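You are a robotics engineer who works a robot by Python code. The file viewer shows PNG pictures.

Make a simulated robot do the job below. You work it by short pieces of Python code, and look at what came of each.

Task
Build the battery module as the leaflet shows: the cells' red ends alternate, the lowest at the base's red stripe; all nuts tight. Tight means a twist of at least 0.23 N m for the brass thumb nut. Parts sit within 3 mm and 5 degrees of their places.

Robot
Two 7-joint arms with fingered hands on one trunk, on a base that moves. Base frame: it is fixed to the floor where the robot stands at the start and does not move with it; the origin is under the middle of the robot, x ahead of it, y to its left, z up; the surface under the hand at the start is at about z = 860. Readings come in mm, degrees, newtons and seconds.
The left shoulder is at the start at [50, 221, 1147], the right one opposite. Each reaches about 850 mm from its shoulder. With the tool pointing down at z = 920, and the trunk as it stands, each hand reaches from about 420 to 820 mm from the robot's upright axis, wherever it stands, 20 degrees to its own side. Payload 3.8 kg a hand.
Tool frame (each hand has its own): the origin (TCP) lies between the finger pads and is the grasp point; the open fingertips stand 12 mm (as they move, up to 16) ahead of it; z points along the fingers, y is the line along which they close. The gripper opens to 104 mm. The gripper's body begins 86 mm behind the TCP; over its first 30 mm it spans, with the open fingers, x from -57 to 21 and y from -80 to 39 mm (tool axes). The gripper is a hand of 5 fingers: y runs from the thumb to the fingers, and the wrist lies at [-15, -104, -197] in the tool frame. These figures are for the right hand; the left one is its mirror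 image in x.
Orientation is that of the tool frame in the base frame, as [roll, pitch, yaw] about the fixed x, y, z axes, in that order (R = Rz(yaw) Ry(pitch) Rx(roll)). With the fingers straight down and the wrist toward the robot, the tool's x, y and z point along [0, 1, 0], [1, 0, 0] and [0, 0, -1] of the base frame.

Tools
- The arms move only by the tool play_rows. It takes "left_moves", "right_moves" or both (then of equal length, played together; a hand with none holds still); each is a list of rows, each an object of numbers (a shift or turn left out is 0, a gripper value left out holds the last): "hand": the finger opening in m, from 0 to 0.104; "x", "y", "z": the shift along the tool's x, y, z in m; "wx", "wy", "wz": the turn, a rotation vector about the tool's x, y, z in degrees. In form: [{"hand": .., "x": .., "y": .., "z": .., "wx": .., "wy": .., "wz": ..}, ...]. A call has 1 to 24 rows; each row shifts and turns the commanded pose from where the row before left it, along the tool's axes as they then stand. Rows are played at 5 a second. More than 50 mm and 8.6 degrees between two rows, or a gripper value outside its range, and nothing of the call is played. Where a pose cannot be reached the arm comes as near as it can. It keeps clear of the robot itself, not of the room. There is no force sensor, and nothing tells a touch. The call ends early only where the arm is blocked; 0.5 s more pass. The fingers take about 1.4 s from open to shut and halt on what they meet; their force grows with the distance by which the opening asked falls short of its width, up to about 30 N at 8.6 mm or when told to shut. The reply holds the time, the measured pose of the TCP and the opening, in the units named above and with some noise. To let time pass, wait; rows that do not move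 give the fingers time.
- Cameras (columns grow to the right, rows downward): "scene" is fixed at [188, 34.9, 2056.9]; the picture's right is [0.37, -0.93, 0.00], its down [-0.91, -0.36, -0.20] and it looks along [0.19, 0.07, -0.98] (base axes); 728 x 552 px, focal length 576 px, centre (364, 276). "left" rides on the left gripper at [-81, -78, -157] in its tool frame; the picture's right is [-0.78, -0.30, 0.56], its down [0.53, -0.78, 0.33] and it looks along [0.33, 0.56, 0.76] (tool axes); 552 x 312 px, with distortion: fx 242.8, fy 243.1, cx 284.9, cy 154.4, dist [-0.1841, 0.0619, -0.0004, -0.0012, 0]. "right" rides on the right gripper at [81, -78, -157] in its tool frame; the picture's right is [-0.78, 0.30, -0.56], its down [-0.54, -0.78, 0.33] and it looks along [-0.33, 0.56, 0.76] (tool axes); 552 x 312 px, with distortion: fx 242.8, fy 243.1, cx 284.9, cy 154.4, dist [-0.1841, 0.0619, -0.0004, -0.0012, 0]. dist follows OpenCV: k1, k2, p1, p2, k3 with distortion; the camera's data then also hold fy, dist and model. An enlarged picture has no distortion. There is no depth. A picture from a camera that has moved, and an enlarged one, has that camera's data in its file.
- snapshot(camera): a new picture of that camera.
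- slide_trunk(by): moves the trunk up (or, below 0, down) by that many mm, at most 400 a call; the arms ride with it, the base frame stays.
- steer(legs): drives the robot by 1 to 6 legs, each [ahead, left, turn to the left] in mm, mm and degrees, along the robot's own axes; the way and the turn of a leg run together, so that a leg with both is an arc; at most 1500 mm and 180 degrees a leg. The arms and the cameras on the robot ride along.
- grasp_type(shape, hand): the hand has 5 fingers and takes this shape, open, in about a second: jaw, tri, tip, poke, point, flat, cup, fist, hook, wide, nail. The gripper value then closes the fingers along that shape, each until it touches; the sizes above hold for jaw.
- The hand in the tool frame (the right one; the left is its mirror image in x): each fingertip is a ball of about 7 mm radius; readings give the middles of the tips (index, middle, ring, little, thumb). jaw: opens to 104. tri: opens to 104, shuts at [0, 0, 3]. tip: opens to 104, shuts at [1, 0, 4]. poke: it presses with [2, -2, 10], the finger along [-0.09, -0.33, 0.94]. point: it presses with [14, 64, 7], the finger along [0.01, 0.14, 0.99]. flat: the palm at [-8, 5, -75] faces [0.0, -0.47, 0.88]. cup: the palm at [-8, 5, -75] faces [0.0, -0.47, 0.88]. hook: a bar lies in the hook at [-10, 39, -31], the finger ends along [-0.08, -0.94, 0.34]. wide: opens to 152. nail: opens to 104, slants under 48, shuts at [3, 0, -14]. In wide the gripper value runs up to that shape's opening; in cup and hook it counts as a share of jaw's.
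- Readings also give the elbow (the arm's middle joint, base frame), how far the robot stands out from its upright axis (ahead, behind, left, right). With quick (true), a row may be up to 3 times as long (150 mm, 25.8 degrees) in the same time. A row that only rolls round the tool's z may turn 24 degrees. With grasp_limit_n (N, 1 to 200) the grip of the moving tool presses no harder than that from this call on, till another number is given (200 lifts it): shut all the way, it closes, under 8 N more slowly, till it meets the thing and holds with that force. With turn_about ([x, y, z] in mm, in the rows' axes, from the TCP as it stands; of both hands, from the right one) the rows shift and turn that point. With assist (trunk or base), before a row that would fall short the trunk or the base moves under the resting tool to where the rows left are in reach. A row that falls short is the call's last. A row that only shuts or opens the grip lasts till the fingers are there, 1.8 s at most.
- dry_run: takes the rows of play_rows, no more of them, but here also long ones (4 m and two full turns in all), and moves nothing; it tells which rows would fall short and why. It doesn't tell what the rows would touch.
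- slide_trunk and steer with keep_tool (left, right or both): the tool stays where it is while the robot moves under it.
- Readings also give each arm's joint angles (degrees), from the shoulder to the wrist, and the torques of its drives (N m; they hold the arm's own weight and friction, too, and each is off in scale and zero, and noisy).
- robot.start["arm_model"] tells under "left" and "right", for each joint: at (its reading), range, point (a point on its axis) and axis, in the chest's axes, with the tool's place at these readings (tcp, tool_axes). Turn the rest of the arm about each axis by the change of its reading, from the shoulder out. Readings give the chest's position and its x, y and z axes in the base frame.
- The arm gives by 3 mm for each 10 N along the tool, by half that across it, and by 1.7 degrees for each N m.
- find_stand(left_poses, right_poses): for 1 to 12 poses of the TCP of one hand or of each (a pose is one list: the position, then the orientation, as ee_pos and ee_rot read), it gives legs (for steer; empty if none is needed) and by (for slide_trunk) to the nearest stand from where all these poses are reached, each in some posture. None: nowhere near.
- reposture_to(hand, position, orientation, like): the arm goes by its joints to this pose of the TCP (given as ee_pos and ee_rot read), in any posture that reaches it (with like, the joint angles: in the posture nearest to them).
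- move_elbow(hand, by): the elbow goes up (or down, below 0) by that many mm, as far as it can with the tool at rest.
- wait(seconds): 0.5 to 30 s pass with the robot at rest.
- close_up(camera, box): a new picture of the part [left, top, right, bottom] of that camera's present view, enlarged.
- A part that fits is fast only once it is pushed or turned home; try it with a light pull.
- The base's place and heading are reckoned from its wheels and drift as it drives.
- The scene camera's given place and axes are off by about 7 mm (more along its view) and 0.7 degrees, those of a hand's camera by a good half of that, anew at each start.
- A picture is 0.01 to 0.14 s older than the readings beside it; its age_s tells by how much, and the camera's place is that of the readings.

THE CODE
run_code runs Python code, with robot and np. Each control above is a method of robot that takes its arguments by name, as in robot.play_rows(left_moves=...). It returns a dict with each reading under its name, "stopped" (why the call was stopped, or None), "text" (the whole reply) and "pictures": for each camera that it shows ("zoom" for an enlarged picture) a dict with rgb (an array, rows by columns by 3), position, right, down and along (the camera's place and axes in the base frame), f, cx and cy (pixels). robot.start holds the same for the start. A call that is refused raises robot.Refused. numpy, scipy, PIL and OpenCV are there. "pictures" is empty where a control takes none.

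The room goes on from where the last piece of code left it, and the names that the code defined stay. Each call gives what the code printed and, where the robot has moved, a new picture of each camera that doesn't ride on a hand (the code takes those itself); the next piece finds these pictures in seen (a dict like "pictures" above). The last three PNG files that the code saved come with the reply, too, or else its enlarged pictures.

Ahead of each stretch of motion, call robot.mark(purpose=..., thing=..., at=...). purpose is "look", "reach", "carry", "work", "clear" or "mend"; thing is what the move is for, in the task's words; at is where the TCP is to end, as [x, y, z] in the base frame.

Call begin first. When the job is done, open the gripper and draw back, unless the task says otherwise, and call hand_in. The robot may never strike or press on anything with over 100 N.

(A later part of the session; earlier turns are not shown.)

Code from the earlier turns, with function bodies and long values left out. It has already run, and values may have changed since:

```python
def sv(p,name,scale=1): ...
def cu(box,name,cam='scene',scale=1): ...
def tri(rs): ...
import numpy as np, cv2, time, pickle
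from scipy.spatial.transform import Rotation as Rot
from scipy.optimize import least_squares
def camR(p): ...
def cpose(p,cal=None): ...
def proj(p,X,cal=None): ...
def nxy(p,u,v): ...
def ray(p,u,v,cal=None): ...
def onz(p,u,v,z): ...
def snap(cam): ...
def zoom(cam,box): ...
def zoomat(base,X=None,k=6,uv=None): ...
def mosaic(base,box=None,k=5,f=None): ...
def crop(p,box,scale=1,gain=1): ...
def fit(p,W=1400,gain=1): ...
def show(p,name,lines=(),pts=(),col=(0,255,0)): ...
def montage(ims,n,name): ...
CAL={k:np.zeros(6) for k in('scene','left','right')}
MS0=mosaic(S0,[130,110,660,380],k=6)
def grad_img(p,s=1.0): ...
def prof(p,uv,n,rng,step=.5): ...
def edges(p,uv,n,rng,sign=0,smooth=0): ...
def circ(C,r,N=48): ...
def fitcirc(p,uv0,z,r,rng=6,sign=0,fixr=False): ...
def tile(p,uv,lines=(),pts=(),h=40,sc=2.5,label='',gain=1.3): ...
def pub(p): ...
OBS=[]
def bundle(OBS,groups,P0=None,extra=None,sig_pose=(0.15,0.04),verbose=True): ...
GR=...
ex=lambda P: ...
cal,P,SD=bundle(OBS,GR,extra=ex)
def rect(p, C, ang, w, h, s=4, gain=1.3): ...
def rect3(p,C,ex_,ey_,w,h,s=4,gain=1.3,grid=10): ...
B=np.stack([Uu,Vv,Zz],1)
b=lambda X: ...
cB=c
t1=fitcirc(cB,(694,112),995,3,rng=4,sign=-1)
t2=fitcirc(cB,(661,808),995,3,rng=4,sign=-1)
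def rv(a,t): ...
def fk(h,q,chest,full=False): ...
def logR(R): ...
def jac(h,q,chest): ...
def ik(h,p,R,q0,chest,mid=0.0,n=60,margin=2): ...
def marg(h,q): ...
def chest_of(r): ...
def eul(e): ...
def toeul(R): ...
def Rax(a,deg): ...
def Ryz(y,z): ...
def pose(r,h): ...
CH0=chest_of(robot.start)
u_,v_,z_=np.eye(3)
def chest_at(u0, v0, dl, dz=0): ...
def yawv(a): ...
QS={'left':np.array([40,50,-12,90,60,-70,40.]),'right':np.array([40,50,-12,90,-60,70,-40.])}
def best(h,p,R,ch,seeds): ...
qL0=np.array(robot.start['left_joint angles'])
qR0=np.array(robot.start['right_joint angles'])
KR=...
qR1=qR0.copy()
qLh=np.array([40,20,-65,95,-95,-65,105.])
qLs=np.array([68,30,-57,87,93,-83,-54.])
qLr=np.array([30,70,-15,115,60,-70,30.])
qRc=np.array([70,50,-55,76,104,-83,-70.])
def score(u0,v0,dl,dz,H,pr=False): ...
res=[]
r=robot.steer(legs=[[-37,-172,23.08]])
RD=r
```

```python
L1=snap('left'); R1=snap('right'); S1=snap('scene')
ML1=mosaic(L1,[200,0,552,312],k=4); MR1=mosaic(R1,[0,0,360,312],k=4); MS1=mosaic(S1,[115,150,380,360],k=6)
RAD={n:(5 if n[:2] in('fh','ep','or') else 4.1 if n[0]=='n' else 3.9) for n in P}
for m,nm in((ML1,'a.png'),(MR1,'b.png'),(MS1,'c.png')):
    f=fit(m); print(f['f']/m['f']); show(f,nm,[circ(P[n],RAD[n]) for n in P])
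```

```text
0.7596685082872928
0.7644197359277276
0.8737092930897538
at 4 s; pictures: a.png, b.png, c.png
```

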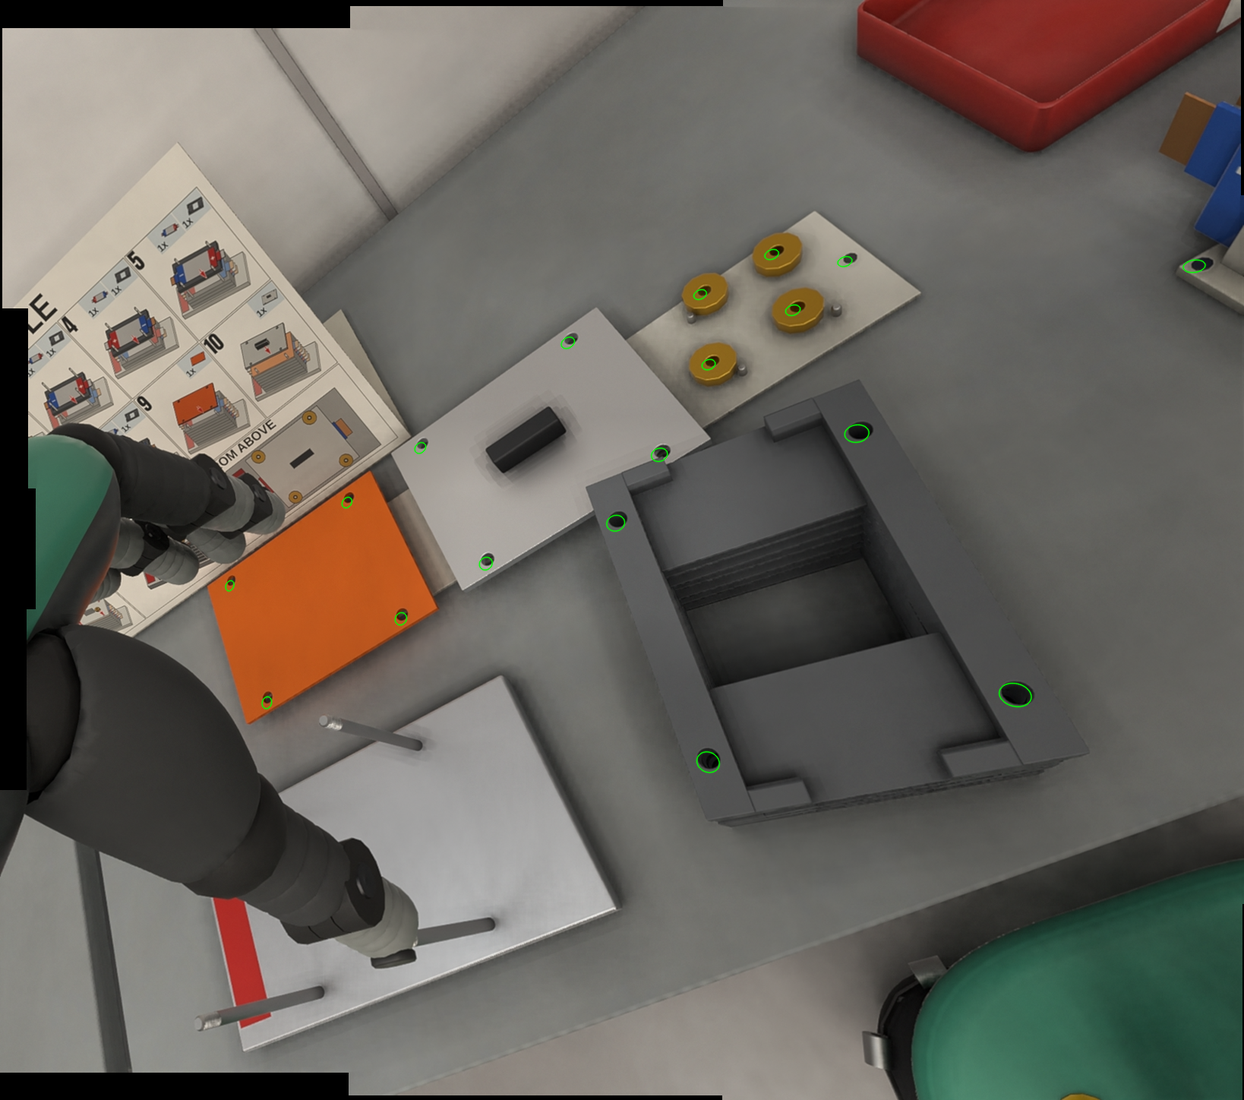

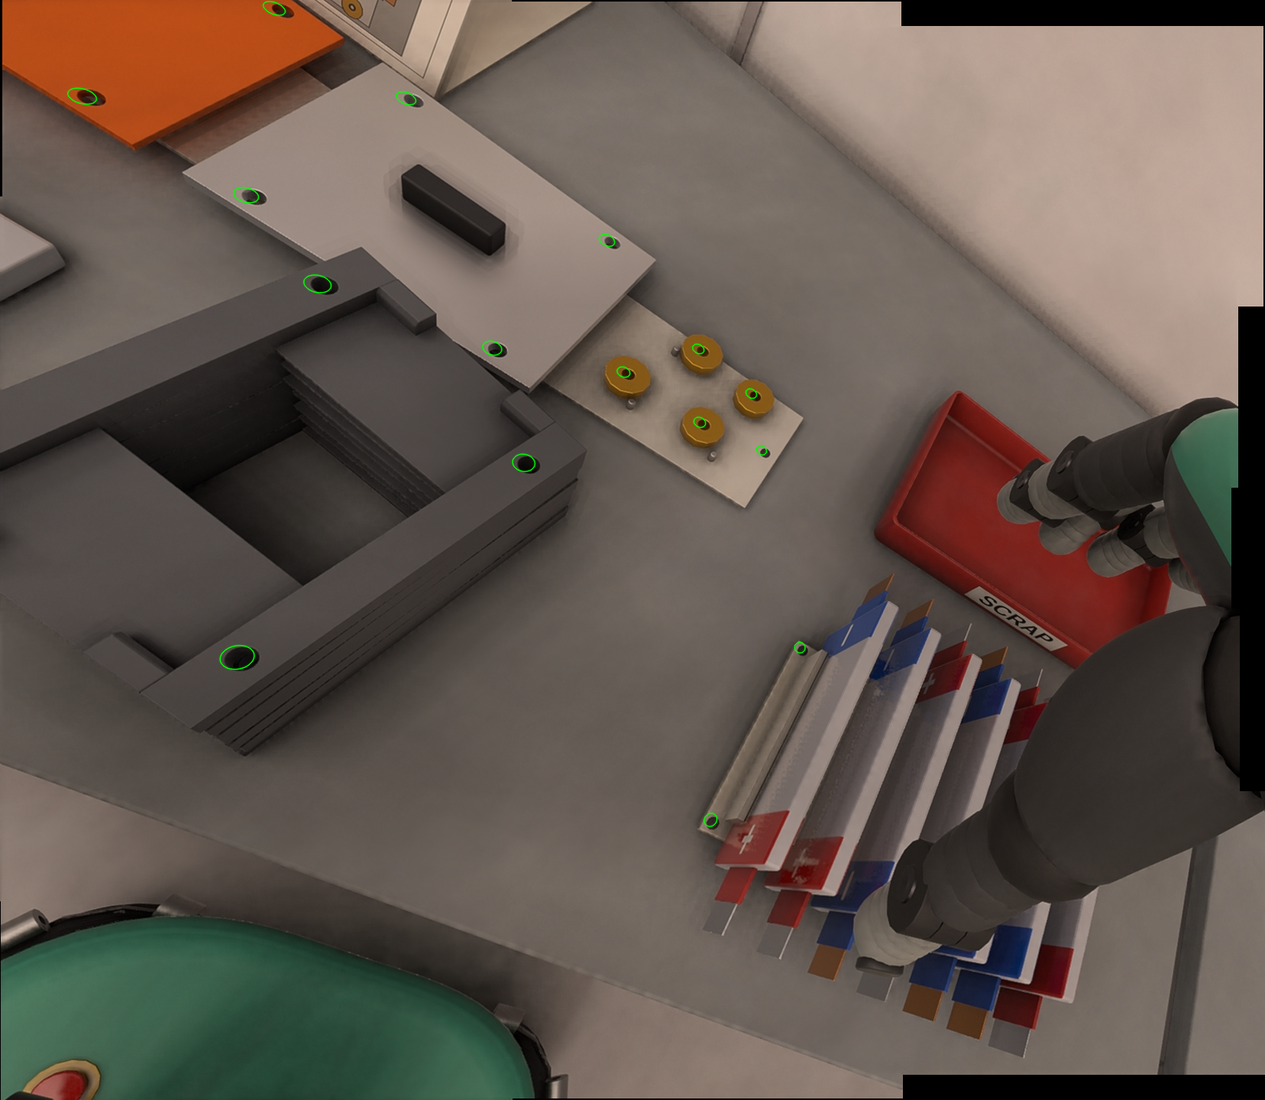

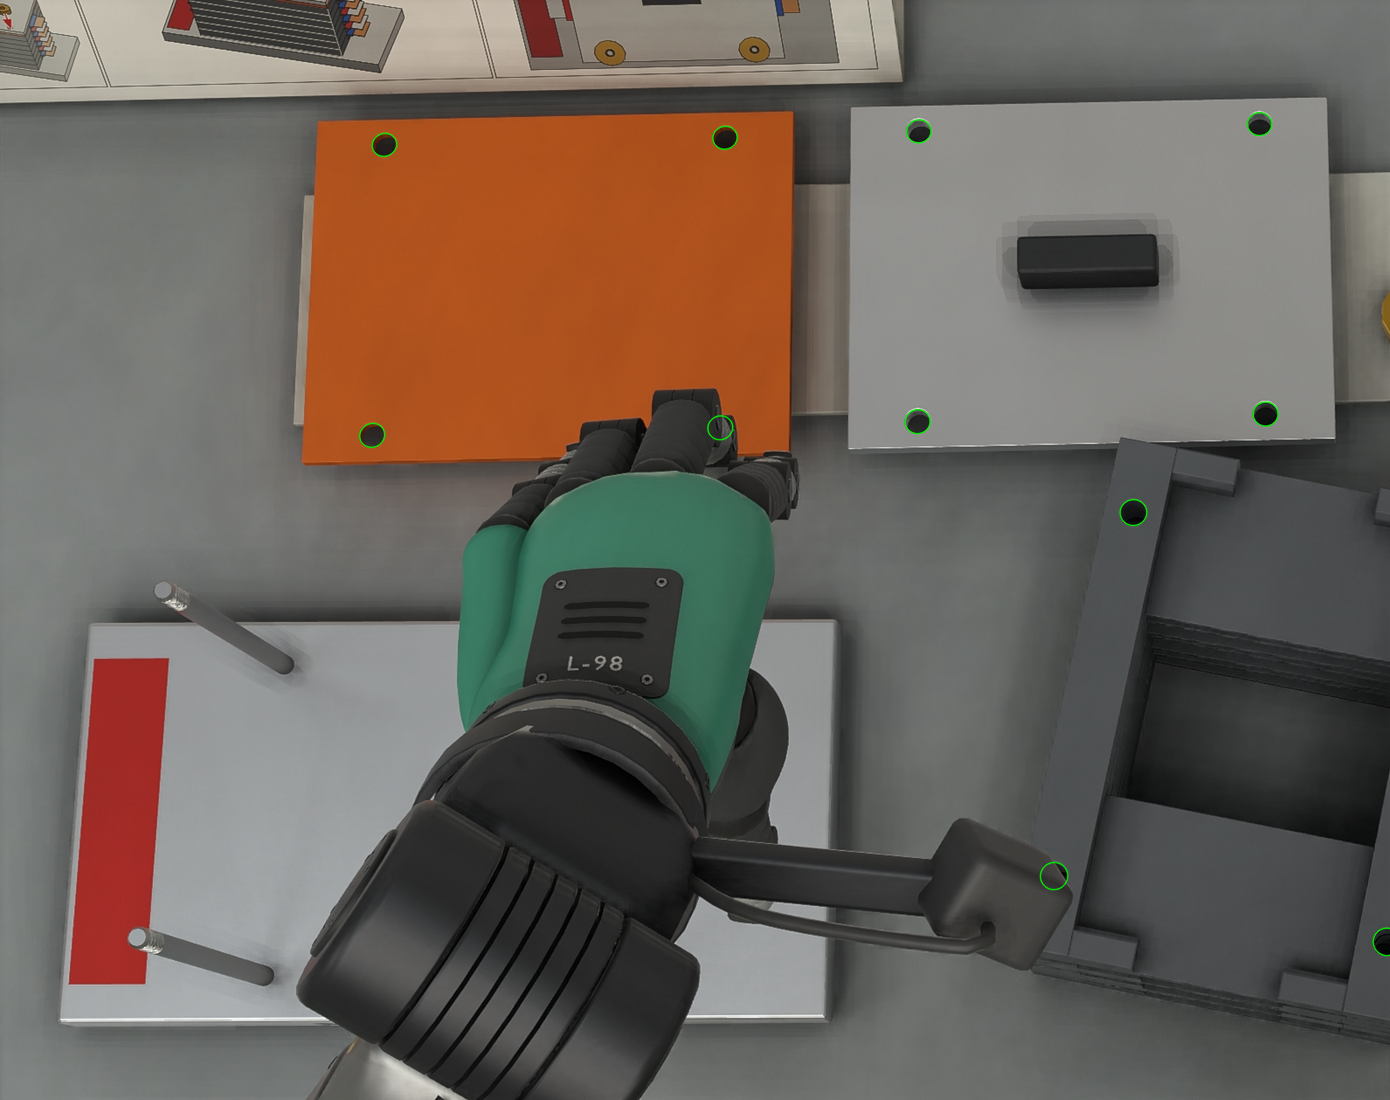

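```python
lib=r'''
def pkey(p): return (p['cam'],)+tuple(np.round(p['position'],1))
def bundle(OBS,groups,P0,extra=None,sig_pose=(0.15,0.04),verbose=True,cur=1,sig=.1):
    names=sorted({o[0] for o in OBS}); ni={n:i for i,n in enumerate(names)}
    keys=sorted({pkey(o[1]) for o in OBS}); pic={pkey(o[1]):o[1] for o in OBS}
    stands=sorted({p.get('stand',0) for p in pic.values() if p['cam']!='scene'}-{cur})
    G={k:[i for i,o in enumerate(OBS) if pkey(o[1])==k] for k in keys}
    D={k:(np.array([ni[OBS[i][0]] for i in G[k]]),np.array([nxy(OBS[i][1],*OBS[i][2]) for i in G[k]]),np.array(pic[k]['position'],float),camR(pic[k])) for k in keys}
    X0=[P0[n] if n in P0 else tri([ray(o[1],*o[2]) for o in OBS if o[0]==n])[0] for n in names]
    nk=6*len(keys); ns=3*len(stands); x0=np.r_[CAL['scene'],CAL['left'],CAL['right'],np.zeros(nk+ns),np.ravel(X0)]
    def un(x): return dict(scene=x[:6],left=x[6:12],right=x[12:18]),x[18:18+nk].reshape(-1,6),x[18+nk:18+nk+ns].reshape(-1,3),x[18+nk+ns:].reshape(-1,3)
    def res(x,parts=False):
        cal,dk,st,X=un(x); E=np.zeros((len(OBS),2))
        for j,k in enumerate(keys):
            idx,xy,o,R=D[k]; c=cal[k[0]]+(dk[j] if k[0]!='scene' else 0)
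            o=o+R@c[:3]; R=R@cv2.Rodrigues(np.radians(c[3:6]))[0]
            s=pic[k].get('stand',0)
            if k[0]!='scene' and s!=cur:
                t=st[stands.index(s)]; Rz=rv(np.array([0,0,1.]),np.radians(t[2])); o=Rz@o+[t[0],t[1],0]; R=Rz@R
            Y=(X[idx]-o)@R; E[G[k]]=Y[:,:2]-xy*Y[:,2:]
        if parts: return E
        Pd=dict(zip(names,X))
        r=[np.ravel(E)/sig,cal['scene']/[6,6,7,.5,.5,.5],cal['left']/[2.5,2.5,3.5,.3,.3,.3],cal['right']/[2.5,2.5,3.5,.3,.3,.3],np.ravel(dk/np.repeat(sig_pose,3)),np.ravel(st/[8,8,1])]
        for g in groups:
            zs=np.array([Pd[n][2] for n in g if n in Pd])
            if len(zs): r.append((zs-zs.mean())/.1)
        if extra: r.append(np.array(extra(Pd)))
        return np.concatenate(r)
    s=least_squares(res,x0,loss='soft_l1',f_scale=3,x_scale='jac'); cal,dk,st,X=un(s.x)
    cov=np.linalg.pinv(s.jac.T@s.jac); sd=np.sqrt(np.diag(cov))
    if verbose:
        e=res(s.x,True); print('rms mm %.3f'%np.sqrt((e**2).mean()),'worst',[(OBS[i][0],OBS[i][1]['cam'],e[i].round(2).tolist()) for i in np.argsort(-np.linalg.norm(e,axis=1))[:4]])
        for i,k in enumerate(cal): print(k,cal[k],'+-',sd[6*i:6*i+6])
        print('stands',stands,st,'dk rms',np.sqrt((dk**2).mean(0)))
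        if verbose>1:
            for k,d in zip(keys,dk): print(k,len(G[k]),d)
    return cal,dict(zip(names,X)),dict(zip(names,sd[18+nk+ns:].reshape(-1,3)))
def autoobs(m,names,P,rng=6,off=(0,0),h=None,maxdr=.4):
    out=[];ims=[]; H,W=m['rgb'].shape[:2]
    for n in names:
        uv=proj(m,P[n])+off
        o,R=cpose(m)
        if (P[n]-o)@R[:,2]<30 or not(10<uv[0]<W-10 and 10<uv[1]<H-10): continue
        c,C,rr=fitcirc(m,uv,P[n][2],RAD[n],rng=rng,sign=-1 if n[:3]=='rod' else 0)
        ok=abs(rr-RAD[n])<maxdr
        hh=h or max(20,int(np.ptp(proj(m,circ(C,RAD[n])),axis=0).max()*.8))
        ims.append(tile(m,c,[circ(C,rr)],[C],h=hh,sc=70/hh,label=f'{n} {m["cam"][0]} {rr:.2f}'+('' if ok else ' X')))
        if ok: out.append((n,dict(pub(m),stand=STAND),c))
    return out,ims
'''
open('lib4.py','w').write(lib); exec(lib)
STAND=1
fs=0.8737092930897538
P['rod_fr']=onz(cB,*t1[0],1004); P['rod_nr']=onz(cB,*t2[0],1004)
P['rod_fl']=onz(MS1,162/fs,591/fs,1004); P['rod_nl']=onz(MS1,136.5/fs,937.5/fs,1004)
for n in('rod_fr','rod_nr','rod_fl','rod_nl'): RAD[n]=3.0
N=[];ims=[]
for m,names,off in [(MS0,['rod_fr','rod_nr'],(0,0)),(MS1,['rod_fl','rod_nl','or_tr','ep_tl'],(0,0)),(ML1,[n for n in P if n not in('rod_nr','rs2')],(2.5,-3)),(MR1,list(P),(4,1.5))]:
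    o,i=autoobs(m,names,P,rng=5,off=off); N+=o; ims+=i
montage(ims,10,'a.png')
```

```text
at 4 s; pictures: a.png
```

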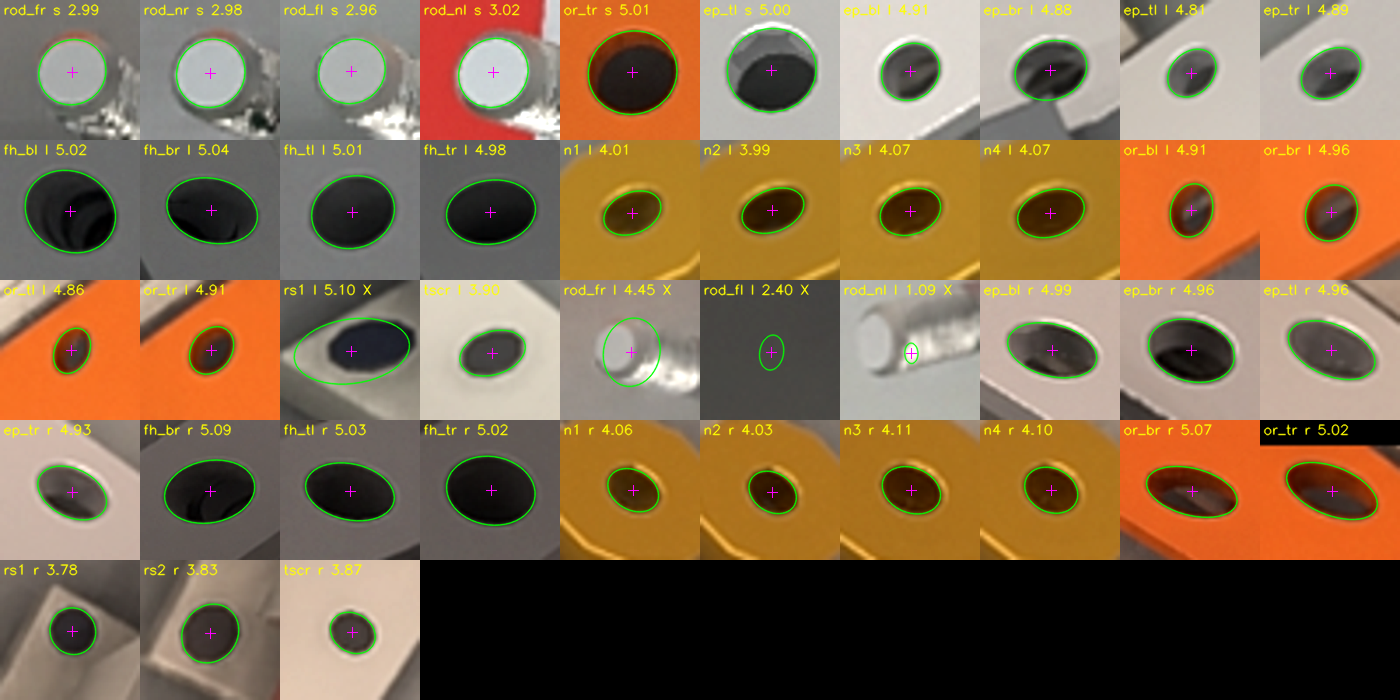

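```python
OBS+=N
RODS=['rod_fr','rod_nr','rod_fl','rod_nl']; GR.append(RODS)
def ex(P):
    d=lambda a,b:np.linalg.norm(P[a]-P[b])
    r=[(d('ep_tr','ep_br')-124)/.2,(d('ep_bl','ep_br')-140)/.2]
    r+=[(d('rod_fr','rod_nr')-124)/.1,(d('rod_fl','rod_nl')-124)/.1,(d('rod_fr','rod_fl')-140)/.1,(d('rod_nr','rod_nl')-140)/.1]
    return r
cal,P,SD=bundle(OBS,GR,P,extra=ex,verbose=2); CAL.update(cal)
o,ims=autoobs(ML1,['rod_fr','rod_nl','rs1'],P,rng=3); montage(ims,3,'a.png')
OBS+=o
cal,P,SD=bundle(OBS,GR,P,extra=ex); CAL.update(cal)
for n in P: print(n,b(P[n]),SD[n])
```

```text
rms mm 0.033 worst [('or_br', 'left', [-0.04, 0.1]), ('fh_tr', 'right', [0.0, -0.1]), ('fh_tr', 'right', [-0.09, 0.04]), ('rs2', 'right', [0.09, 0.03])]
scene [-4.7   0.88 -0.98  0.33  0.13  0.14] +- [2.08 2.02 2.36 0.06 0.08 0.2 ]
left [ 1.37 -1.28 -3.79 -0.21 -0.    0.35] +- [1.82 1.8  2.29 0.12 0.09 0.16]
right [-1.75 -1.22  1.5   0.09  0.12 -0.24] +- [1.86 1.8  2.27 0.12 0.09 0.16]
stands [0] [[ 0.2   0.88 -0.39]] dk rms [0.14 0.02 0.09 0.02 0.02 0.02]
('left', np.float64(247.1), np.float64(137.4), np.float64(1389.7)) 17 [ 0.11 -0.01  0.04 -0.03  0.01 -0.01]
('left', np.float64(350.6), np.float64(194.2), np.float64(1279.1)) 17 [-0.11  0.01 -0.05  0.02 -0.01  0.02]
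('right', np.float64(320.9), np.float64(-65.5), np.float64(1385.8)) 16 [-0.19  0.03  0.14 -0.02 -0.03  0.02]
('right', np.float64(339.9), np.float64(-20.6), np.float64(1274.2)) 11 [ 0.18 -0.03 -0.14  0.02  0.03 -0.02]
('scene', np.float64(188.0), np.float64(34.9), np.float64(2056.9)) 21 [-0. -0.  0.  0.  0.  0.]
rms mm 0.035 worst [('or_br', 'left', [-0.04, 0.11]), ('fh_tr', 'right', [-0.1, 0.05]), ('fh_tr', 'right', [-0.0, -0.1]), ('rs2', 'right', [0.09, 0.03])]
scene [-4.98  0.7  -0.18  0.31  0.15  0.14] +- [2.05 2.   2.28 0.06 0.08 0.2 ]
left [ 1.45 -1.31 -3.89 -0.22  0.02  0.34] +- [1.83 1.8  2.29 0.12 0.09 0.16]
right [-1.74 -1.32  1.34  0.07  0.12 -0.25] +- [1.86 1.8  2.27 0.12 0.09 0.16]
stands [0] [[ 0.1   0.82 -0.39]] dk rms [0.16 0.02 0.11 0.02 0.02 0.02]
ep_bl [-107.81  533.88  886.2 ] [2.19 1.98 2.21]
ep_br [ 32.31 533.17 886.2 ] [2.04 2.03 2.21]
ep_tl [-107.16  657.99  886.18] [2.28 2.14 2.21]
ep_tr [ 33.01 657.27 886.17] [2.1  2.22 2.21]
fh_bl [-49.3  338.17 958.22] [2.02 1.88 2.19]
fh_br [ 71.72 310.51 958.22] [1.95 1.88 2.19]
fh_tl [-17.98 474.75 958.2 ] [2.04 1.94 2.19]
fh_tr [102.95 447.09 958.15] [1.97 1.96 2.19]
n1 [123.84 631.41 874.21] [2.02 2.24 2.2 ]
n2 [173.   624.56 874.23] [2.01 2.27 2.2 ]
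n3 [ 95.66 578.13 874.21] [2.02 2.14 2.2 ]
n4 [155.5  577.29 874.23] [2.   2.18 2.2 ]
or_bl [-327.94  535.09  883.38] [2.58 1.94 2.23]
or_br [-187.85  534.32  883.39] [2.31 1.95 2.23]
or_tl [-327.26  659.14  883.37] [2.7  2.05 2.23]
or_tr [-187.19  658.43  883.38] [2.42 2.09 2.23]
rod_fl [-361.59  442.68 1008.2 ] [2.55 1.87 2.23]
rod_fr [-221.61  439.54 1008.2 ] [2.28 1.87 2.23]
rod_nl [-364.43  318.71 1008.18] [2.45 1.93 2.23]
rod_nr [-224.44  315.53 1008.18] [2.2  1.89 2.23]
rs1 [300.33 467.68 864.89] [2.04 2.12 2.2 ]
rs2 [299.62 339.45 864.86] [2.07 1.99 2.21]
tscr [202.89 594.42 860.79] [2.   2.24 2.21]
at 4 s; pictures: a.png
```

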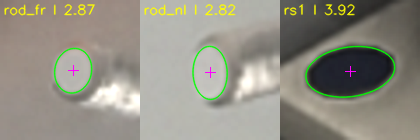

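```python
lib=r'''
import copy
LOG=[]
def upd(r):
    global RD
    if 'left_ee_pos' in r: RD={k:v for k,v in r.items() if k!='pictures'}; LOG.append(RD)
    return r
def cur(h,r=None):
    p,R=pose(r or RD,h); return B.T@p,B.T@R
def chb(r=None):
    p,R=chest_of(r or RD); return B.T@p,B.T@R
def qof(h,r=None): return np.array((r or RD)[h+'_joint angles'])
def tips(h,r=None):
    p,R=cur(h,r); return p+np.array((r or RD)[h+'_fingertips'])@R.T
def W(p,R=None,g=None,v=45,w=8,n=0): return dict(p=None if p is None else np.array(p,float),R=R,g=g,v=v,w=w,n=n)
def traj(start,wps,sm=2.0,g0=None,N=None):
    p,R=start; T=[0.]; Ps=[p]; Rs=[R]; Gs=[g0]
    for w in wps:
        p2=p if w['p'] is None else w['p']; R2=R if w['R'] is None else w['R']
        dt=max(np.linalg.norm(p2-p)/w['v'],np.degrees(np.linalg.norm(logR(R2@R.T)))/w['w'],w['n'],1e-3)
        T.append(T[-1]+dt); Ps.append(p2); Rs.append(R2); Gs.append(Gs[-1] if w['g'] is None else w['g']); p,R=p2,R2
    T=np.array(T); n=int(np.ceil(T[-1]+sm-1e-6)) if N is None else N; n=max(n,1); T=T*max(n-sm,1e-3)/T[-1]
    from scipy.spatial.transform import Slerp
    sl=Slerp(T,Rot.from_matrix(np.array(Rs))); Ps=np.array(Ps); out=[]
    for k in range(1,n+1):
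        ts=np.clip(k-np.linspace(0,sm,21),0,T[-1])
        g=None if g0 is None else float(np.interp(np.clip(k-sm/2,0,T[-1]) if k<n else T[-1],T,Gs))
        out.append((np.array([np.interp(ts,T,Ps[:,i]).mean() for i in range(3)]),sl(ts).mean().as_matrix(),g))
    return out
def torows(start,tr):
    p,R=start; rows=[]
    for p2,R2,g in tr:
        d=R.T@(p2-p)/1000; w=np.degrees(logR(R.T@R2))
        row=dict(x=d[0],y=d[1],z=d[2],wx=w[0],wy=w[1],wz=w[2]); row={k:round(float(v),6) for k,v in row.items()}
        if g is not None: row['hand']=round(g/1000,5)
        rows.append(row); p,R=p2,R2
    return rows
GC={'left':104.,'right':104.}
def mkrows(L=None,R=None,sm=2.0,sync=False,starts=None):
    kw={}; trs={}
    for h,w in(('left',L),('right',R)):
        if w:
            st=(starts or {}).get(h) or cur(h)
            trs[h]=(st,traj(st,w,sm,GC[h] if any(x['g'] is not None for x in w) else None),w)
    n=max(len(t[1]) for t in trs.values())
    for h,(st,tr,w) in trs.items():
        if sync and len(tr)<n: tr=traj(st,w,sm,GC[h] if any(x['g'] is not None for x in w) else None,N=n)
        tr=tr+[tr[-1]]*(n-len(tr)); trs[h]=(st,tr,w); kw[h+'_moves']=torows(st,tr)
    return kw,trs
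def simq(h,tr,q=None):
    q=qof(h) if q is None else q; ch=chb(); Q=[];E=[]
    for p,R,g in tr:
        q,e=ik(h,p,R,q,ch,n=25); Q.append(q); E.append(e)
    return np.array(Q),np.array(E)
def dry(L=None,R=None,**k):
    kw,trs=mkrows(L,R,**k); print('rows',len(list(kw.values())[0])); r=robot.dry_run(**kw); print(r['text'][:700]); return trs
def rep(h):
    p,R=cur(h); print(h,'p',p.round(2),'y',R[:,1].round(4).tolist(),'z',R[:,2].round(4).tolist(),'g',RD[h+'_gripper_width'],'q',RD[h+'_joint angles'])
def go(L=None,R=None,sm=2.0,sync=False,starts=None,quiet=False,**extra):
    kw,trs=mkrows(L,R,sm,sync,starts); n=len(list(kw.values())[0])
    assert n<=24,n
    r=upd(robot.play_rows(**kw,**extra))
    for h,(st,tr,w) in trs.items():
        if tr[-1][2] is not None: GC[h]=tr[-1][2]
        p,Rm=cur(h)
        if not quiet: print(h,'rows',n,'t',r['t'],'at',p.round(1),'err',(p-tr[-1][0]).round(2),np.degrees(logR(Rm@tr[-1][1].T)).round(2),'g',RD[h+'_gripper_width'],'q',np.round(qof(h)).astype(int).tolist())
    if r['stopped']: print('STOPPED',r['stopped']); raise RuntimeError(r['stopped'])
    return r
def mark(purpose,thing,at): robot.mark(purpose=purpose,thing=thing,at=[round(float(x),1) for x in B@np.asarray(at,float)])
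def wb(X): return np.asarray(X,float)@B.T
'''
open('lib5.py','w').write(lib); exec(lib); upd(RD)
Cf=b(np.mean([P[n] for n in GR[0]],0)); d=b(P['fh_tr']-P['fh_tl']+P['fh_br']-P['fh_bl']); af=np.degrees(np.arctan2(d[1],d[0])); print(Cf,af)
mark('reach','top frame of the stack',Cf+[0,0,60])
r=upd(robot.grasp_type(shape='wide',hand='left')); print(r['left_fingertips'],r['left_gripper_width'],r['t']); GC['left']=152.
Lw=snap('left'); m=mosaic(Lw,[150,60,400,312],k=4)
show(fit(m),'a.png',pts=wb(tips('left')))
show(fit(crop(ML1,[0,400,800,1448])),'b.png',pts=wb(tips('left',LOG[0])))
```

```text
[ 26.85 392.63 958.19] -12.879474497899093
[[-5.8, 83.0, -13.4], [11.1, 80.1, -10.8], [28.5, 81.0, -14.5], [45.2, 74.3, -34.6], [-1.0, -83.0, -15.2]] 150.9 5.2
at 5 s; pictures: scene, a.png, b.png
```

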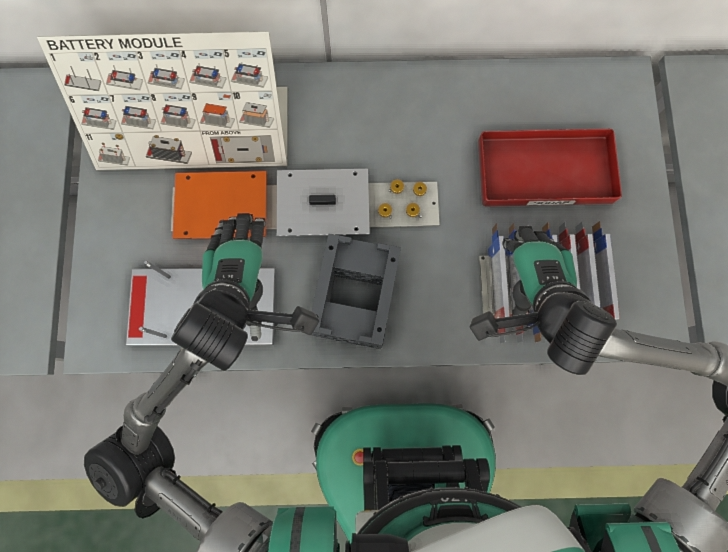

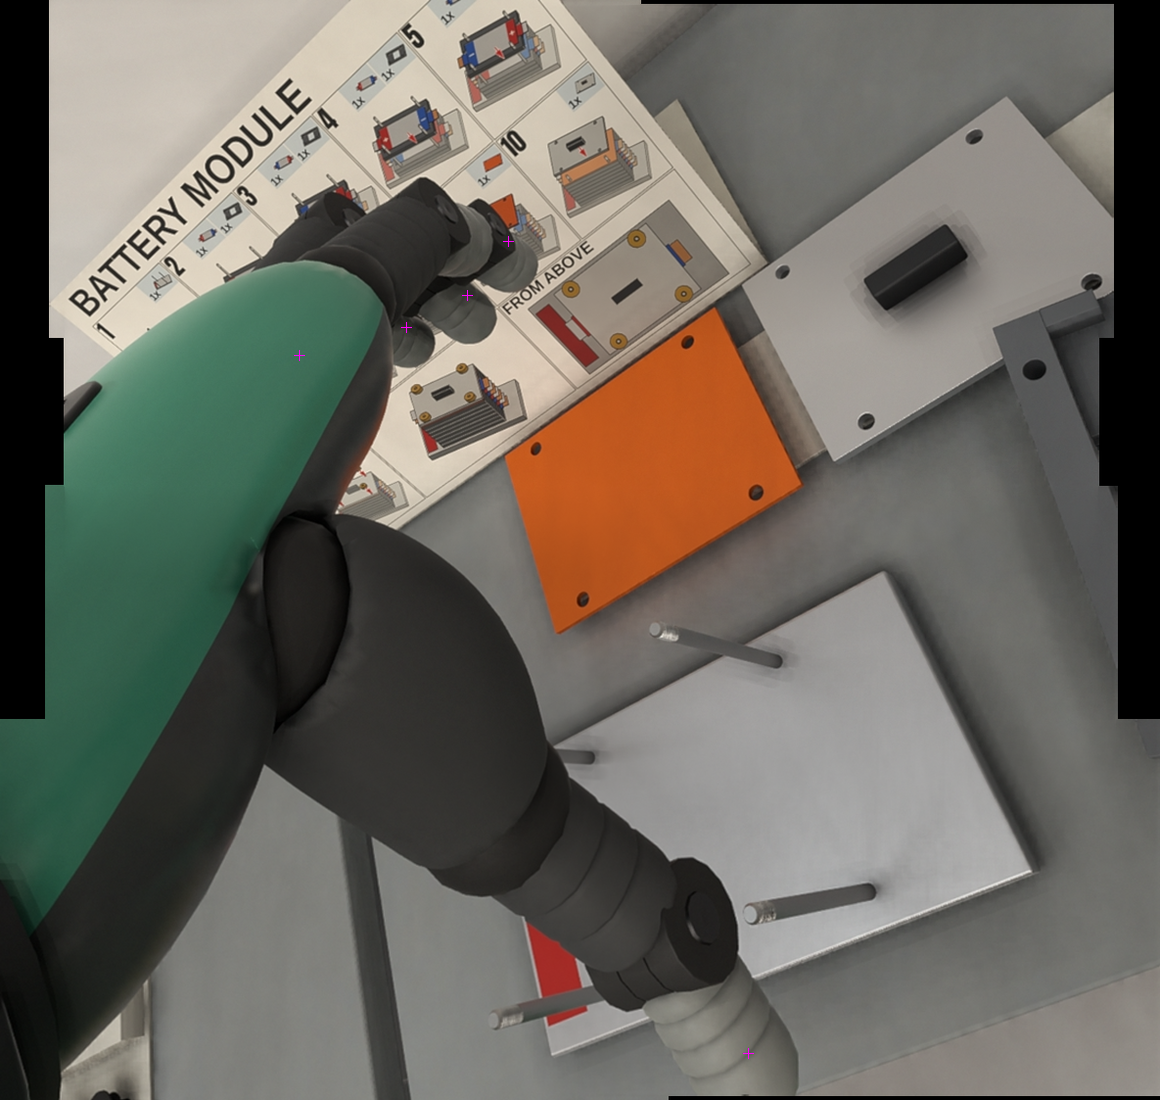

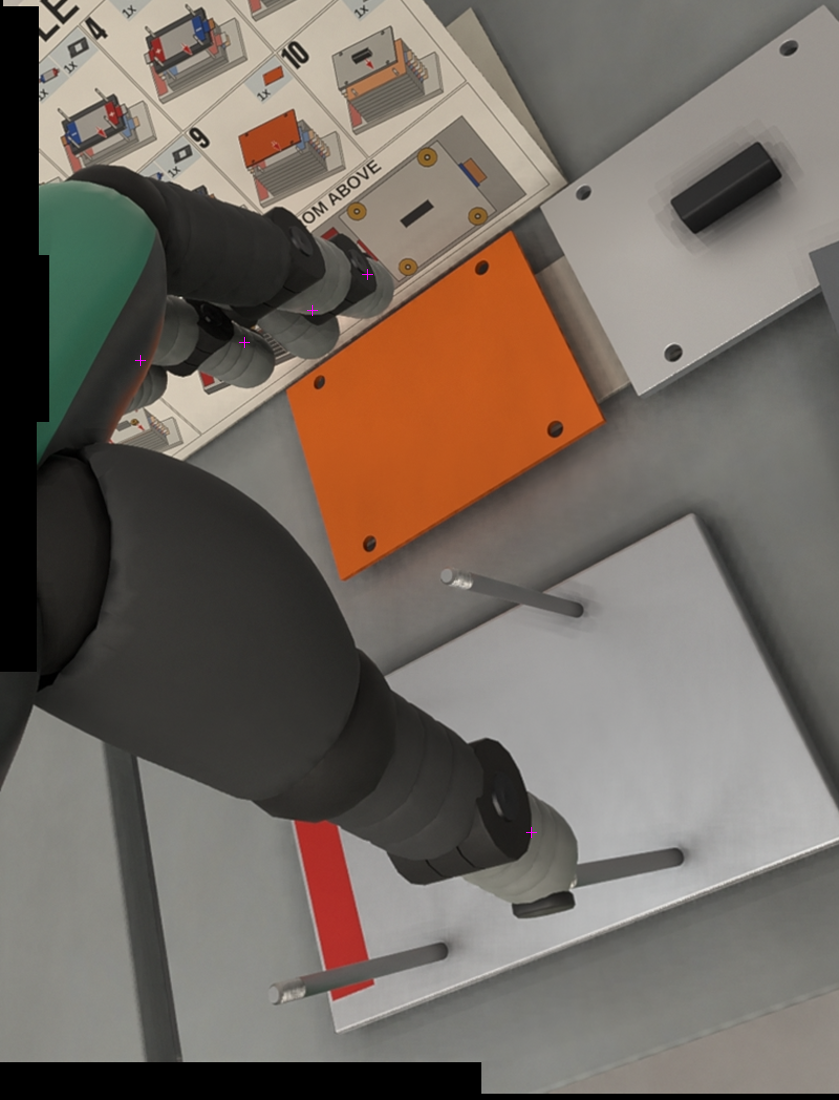

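```python
ar=np.degrees(np.arctan2(*(b(P['rs1']-P['rs2'])[[1,0]])))-90; print(ar)
ru,rvv=yawv(ar),yawv(ar+90)
def cellc(k): return b(P['rs2'])*[1,1,0]+ru*(17.45+35*k)+rvv*64+[0,0,914.9]
print(cellc(0),cellc(6))
Rpick=Ryz(-ru,-z_); ch=chb()
tgt=cellc(0)+rvv*35+[0,0,150]
m,qt=best('right',tgt,Rpick,ch,[qRc]); print(m,qt)
q0=qof('right')
HP=np.array([[0,0,12],[0,74,0],[0,-68,0],[81,-78,-157],[-58,0,-80],[-15,-104,-197]])
for s in np.linspace(0,1,11):
    p,R=fk('right',q0+(qt-q0)*s,ch); print(round(s,1),p.round(0),R[:,2].round(2),(p+HP@R.T)[:,2].min().round(0))
print(cur('left')[0])
```

```text
-0.3183828287318704
[317.42 403.35 914.9 ] [527.42 402.18 914.9 ]
33.40735395517987 [ 72.26  44.05 -60.72  82.65 104.19 -81.59 -55.72]
0.0 [ 269.  346. 1229.] [ 0. -0. -1.] 1217.0
0.1 [ 185.  304. 1226.] [-0.37 -0.32 -0.87] 1207.0
0.2 [ 121.  268. 1281.] [-0.67 -0.57 -0.47] 1248.0
0.3 [  95.  277. 1374.] [-0.8  -0.59  0.1 ] 1318.0
0.4 [ 113.  343. 1458.] [-0.72 -0.31  0.62] 1377.0
0.5 [ 167.  451. 1488.] [-0.47  0.19  0.86] 1370.0
0.6 [ 236.  557. 1441.] [-0.15  0.69  0.7 ] 1313.0
0.7 [ 294.  619. 1331.] [0.1  0.97 0.21] 1244.0
0.8 [ 323.  611. 1202.] [ 0.19  0.9  -0.38] 1189.0
0.9 [ 326.  540. 1103.] [ 0.13  0.53 -0.84] 1093.0
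1.0 [ 318.  438. 1065.] [-0.  0. -1.] 1053.0
[-108.46  360.25 1233.6 ]
at 5 s; pictures: none, as the robot has not moved
```

```python
mark('reach','first cell',tgt)
try:
    r=upd(robot.reposture_to(hand='right',position=wb(tgt).round(1).tolist(),orientation=toeul(B@Rpick).round(2).tolist(),like=qt.round(1).tolist()))
    print(r['stopped'],r['t']); rep('right'); rep('left'); print(r['chest position'],r['robot x, y, heading'])
except robot.Refused as e: print('refused',e)
```

```text
None 10.0
right p [ 316.86  437.72 1064.9 ] y [-1.0, 0.0014, -0.0035] z [0.0035, -0.0018, -1.0] g 103.8 q [70.7, 43.5, -58.3, 82.8, 102.7, -83.0, -55.5]
left p [-108.46  360.25 1233.6 ] y [0.0066, 1.0, -0.0017] z [0.0017, -0.0018, -1.0] g 152.0 q [58.0, 57.1, -16.8, 122.1, 65.4, -109.9, 38.1]
[-17.8, -186.7, 1265.4] [2.9, -181.7, 22.6]
at 10 s; pictures: scene
```

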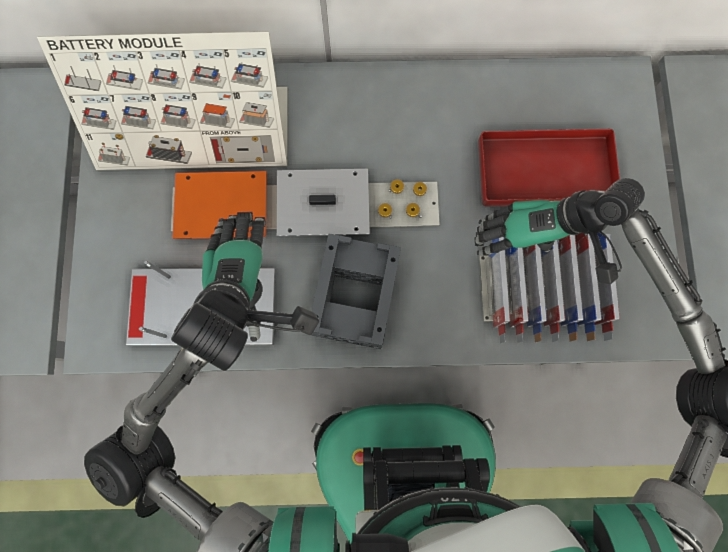

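```python
R2=snap('right'); MR2=mosaic(R2,[0,0,360,312],k=4)
o,ims=autoobs(MR2,list(P),P,rng=10); montage(ims,10,'b.png'); f=fit(MR2); show(f,'a.png',[circ(P[n],RAD[n]) for n in P])
fu,fv=yawv(af),yawv(af+90); Rfr=Ryz(fu,-z_)
pl=Cf+fu*62-fv*2+[0,0,40]
Lw_=[W(pl+[0,0,40],Rfr,44),W(pl,v=25)]; Rw_=[W(cellc(0)+rvv*35+[0,0,80],Rpick,24,n=8)]
trs=dry(Lw_,Rw_)
```

```text
rows 17
every row is in reach
left fingertips at the last pose, as now bent (base frame): [[389.0, -14.0, 1012.0], [406.0, -12.0, 1010.0], [422.0, -9.0, 1014.0], [438.0, 1.0, 1032.0], [365.0, 149.0, 1012.0]]
right fingertips at the last pose, as now bent (base frame): [[501.0, -69.0, 992.0], [516.0, -62.0, 991.0], [532.0, -54.0, 995.0], [547.0, -52.0, 1014.0], [551.0, -175.0, 992.0]]
at 10 s; pictures: scene, b.png, a.png
```

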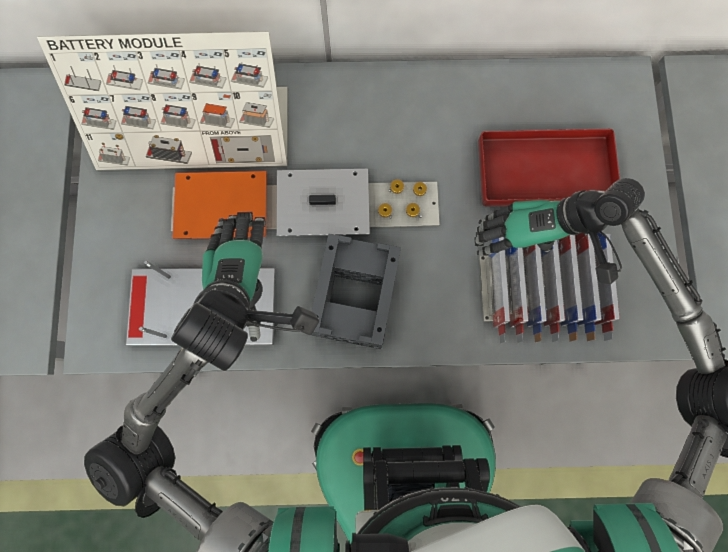

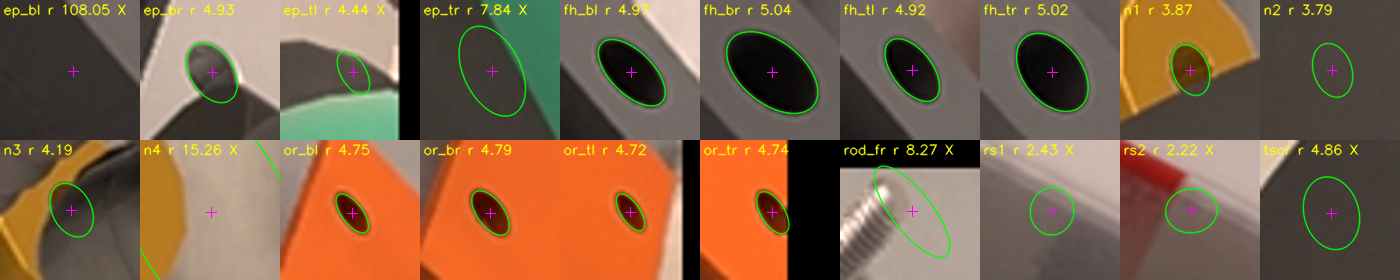

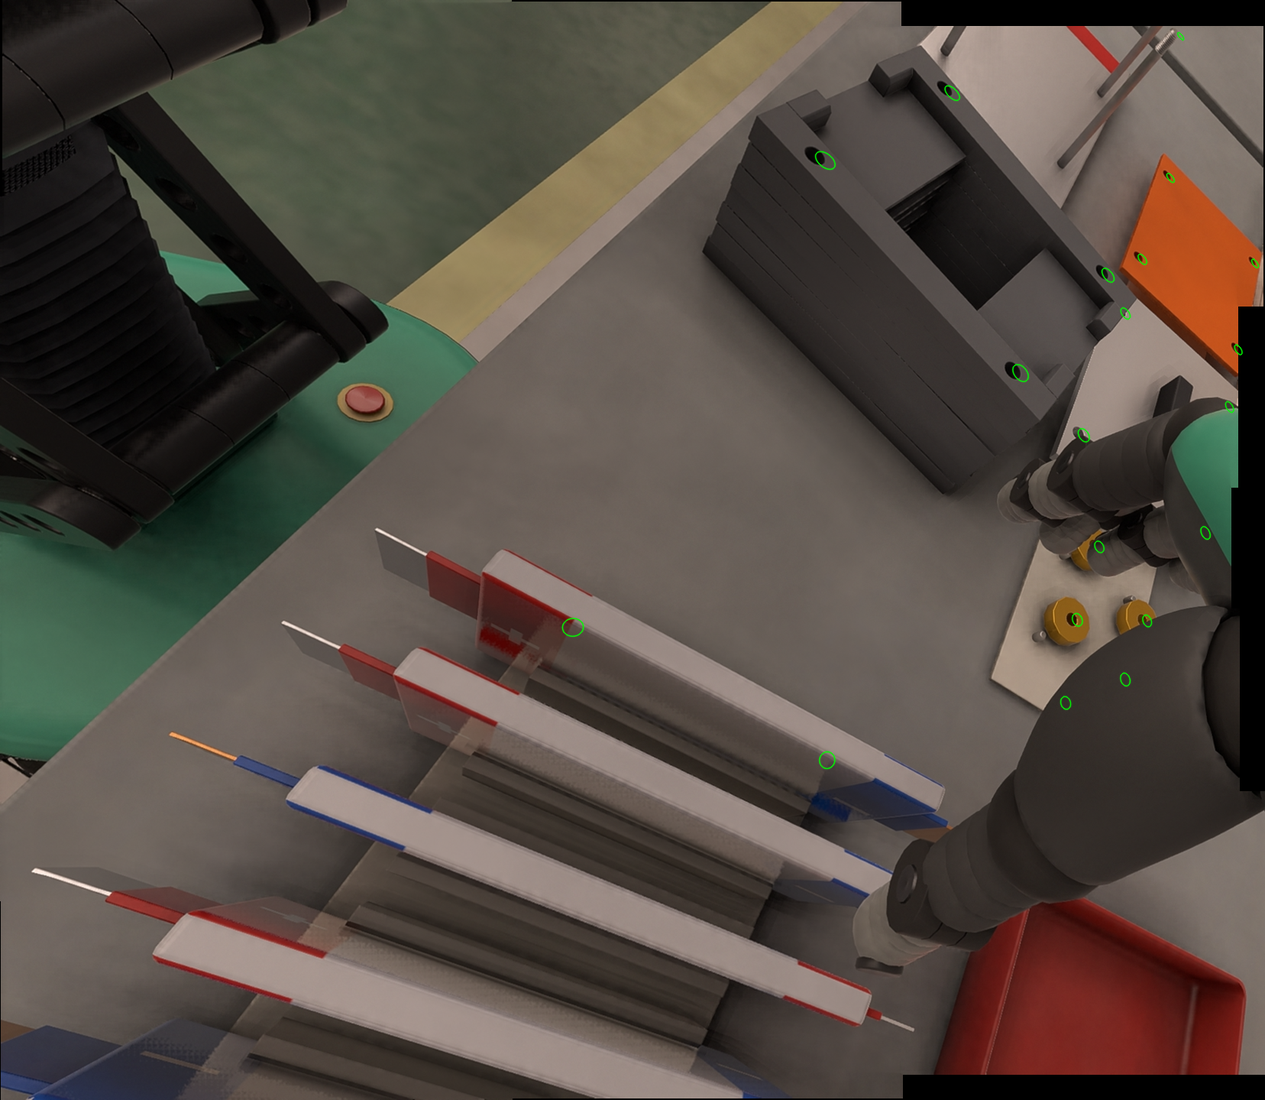

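```python
OBS+=[x for x in o if x[0] in('fh_bl','fh_br','fh_tl','fh_tr','or_bl','or_br','or_tl')]
cal,P,SD=bundle(OBS,GR,P,extra=ex); CAL.update(cal)
o,ims=autoobs(MR2,['n4','rod_fr'],P,rng=3); OBS+=[x for x in o if x[0]=='n4']; montage(ims,2,'b.png')
def refresh():
    global Cf,af,fu,fv,Rfr,ar,ru,rvv,Rpick,Cr,ab,bu,bv
    Cf=b(np.mean([P[n] for n in GR[0]],0)); d=b(P['fh_tr']-P['fh_tl']+P['fh_br']-P['fh_bl']); af=np.degrees(np.arctan2(d[1],d[0]))
    fu,fv=yawv(af),yawv(af+90); Rfr=Ryz(fu,-z_)
    ar=np.degrees(np.arctan2(*(b(P['rs1']-P['rs2'])[[1,0]])))-90; ru,rvv=yawv(ar),yawv(ar+90); Rpick=Ryz(-ru,-z_)
    Cr=b(np.mean([P[n] for n in RODS],0)); d=b(P['rod_fr']-P['rod_fl']+P['rod_nr']-P['rod_nl']); ab=np.degrees(np.arctan2(d[1],d[0])); bu,bv=yawv(ab),yawv(ab+90)
    print('frames',Cf,round(af,2),'rack',cellc(0),round(ar,2),'rods',Cr,round(ab,2))
refresh()
pl=Cf+fu*62-fv*2+[0,0,40]
mark('reach','top frame of the stack',pl)
r=go([W(pl+[0,0,40],Rfr,44),W(pl,v=25)],[W(cellc(0)+rvv*35+[0,0,80],Rpick,24,n=8)])
print(RD['left_fingertips'],RD['right_fingertips'],RD['chest position'])
```

```text
rms mm 0.035 worst [('fh_tr', 'right', [-0.01, -0.13]), ('or_br', 'left', [-0.05, 0.11]), ('rs2', 'right', [0.1, 0.03]), ('fh_tr', 'right', [-0.1, 0.04])]
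scene [-0.99  0.77 -0.2   0.3   0.13  0.26] +- [1.21 1.15 2.2  0.05 0.06 0.19]
left [ 4.18 -3.21 -5.27 -0.17  0.04  0.46] +- [1.36 0.92 1.83 0.11 0.08 0.15]
right [ 0.84  1.05  2.29 -0.    0.11 -0.15] +- [1.28 0.85 1.69 0.11 0.07 0.15]
stands [0] [[ 1.55  0.88 -0.4 ]] dk rms [0.16 0.03 0.11 0.02 0.02 0.02]
frames [ 30.42 392.28 958.36] -13.0 rack [320.87 402.39 914.9 ] -0.44 rods [-289.38  379.44 1008.58] -1.42
left rows 17 t 13.9 at [ 89.3 373.1 996.2] err [-1.06 -3.23 -2.16] [-0.39  0.09  0.22] g 42.9 q [49, 32, -42, 94, 86, -90, -57]
right rows 17 t 13.9 at [322.2 438.3 995.5] err [1.06 0.88 0.6 ] [-0.1   0.1  -0.14] g 23.8 q [63, 44, -59, 81, 100, -77, -61]
[[-5.8, 28.4, 3.1], [10.6, 29.1, 4.1], [28.0, 29.8, -0.2], [41.9, 31.4, -11.6], [0.5, -30.6, 3.0]] [[6.5, 18.8, 3.4], [-10.4, 18.2, 4.2], [-27.4, 20.2, -0.5], [-42.7, 21.7, -12.5], [-0.3, -20.2, 2.9]] [-15.9, -187.4, 1264.8]
at 14 s; pictures: scene, b.png
```

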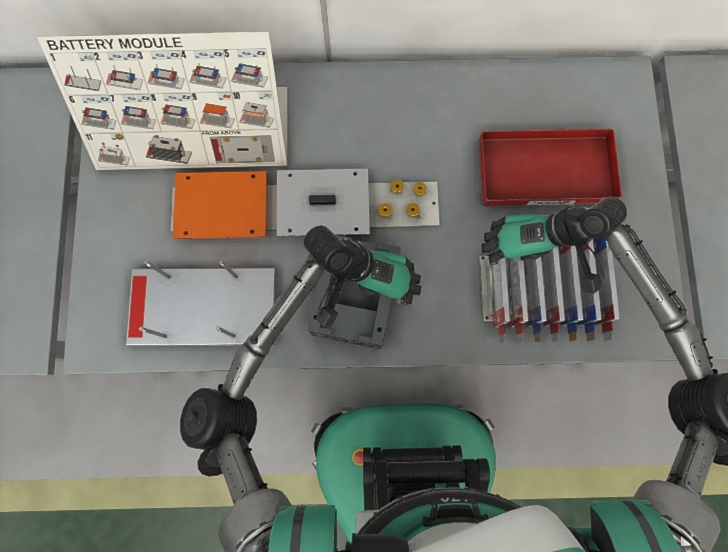

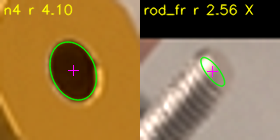

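```python
L3=snap('left'); R3=snap('right'); ML3=mosaic(L3,[150,0,552,312],k=4); MR3=mosaic(R3,[0,0,400,312],k=4)
oL,ims=autoobs(ML3,list(P),P,rng=10); oR,ims2=autoobs(MR3,list(P),P,rng=6); montage(ims+ims2,10,'c.png')
show(fit(ML3),'a.png',[circ(P[n],RAD[n]) for n in P],pts=wb(tips('left')));show(fit(MR3),'b.png',[circ(P[n],RAD[n]) for n in P],pts=wb(tips('right')))
```

```text
at 14 s; pictures: c.png, a.png, b.png
```

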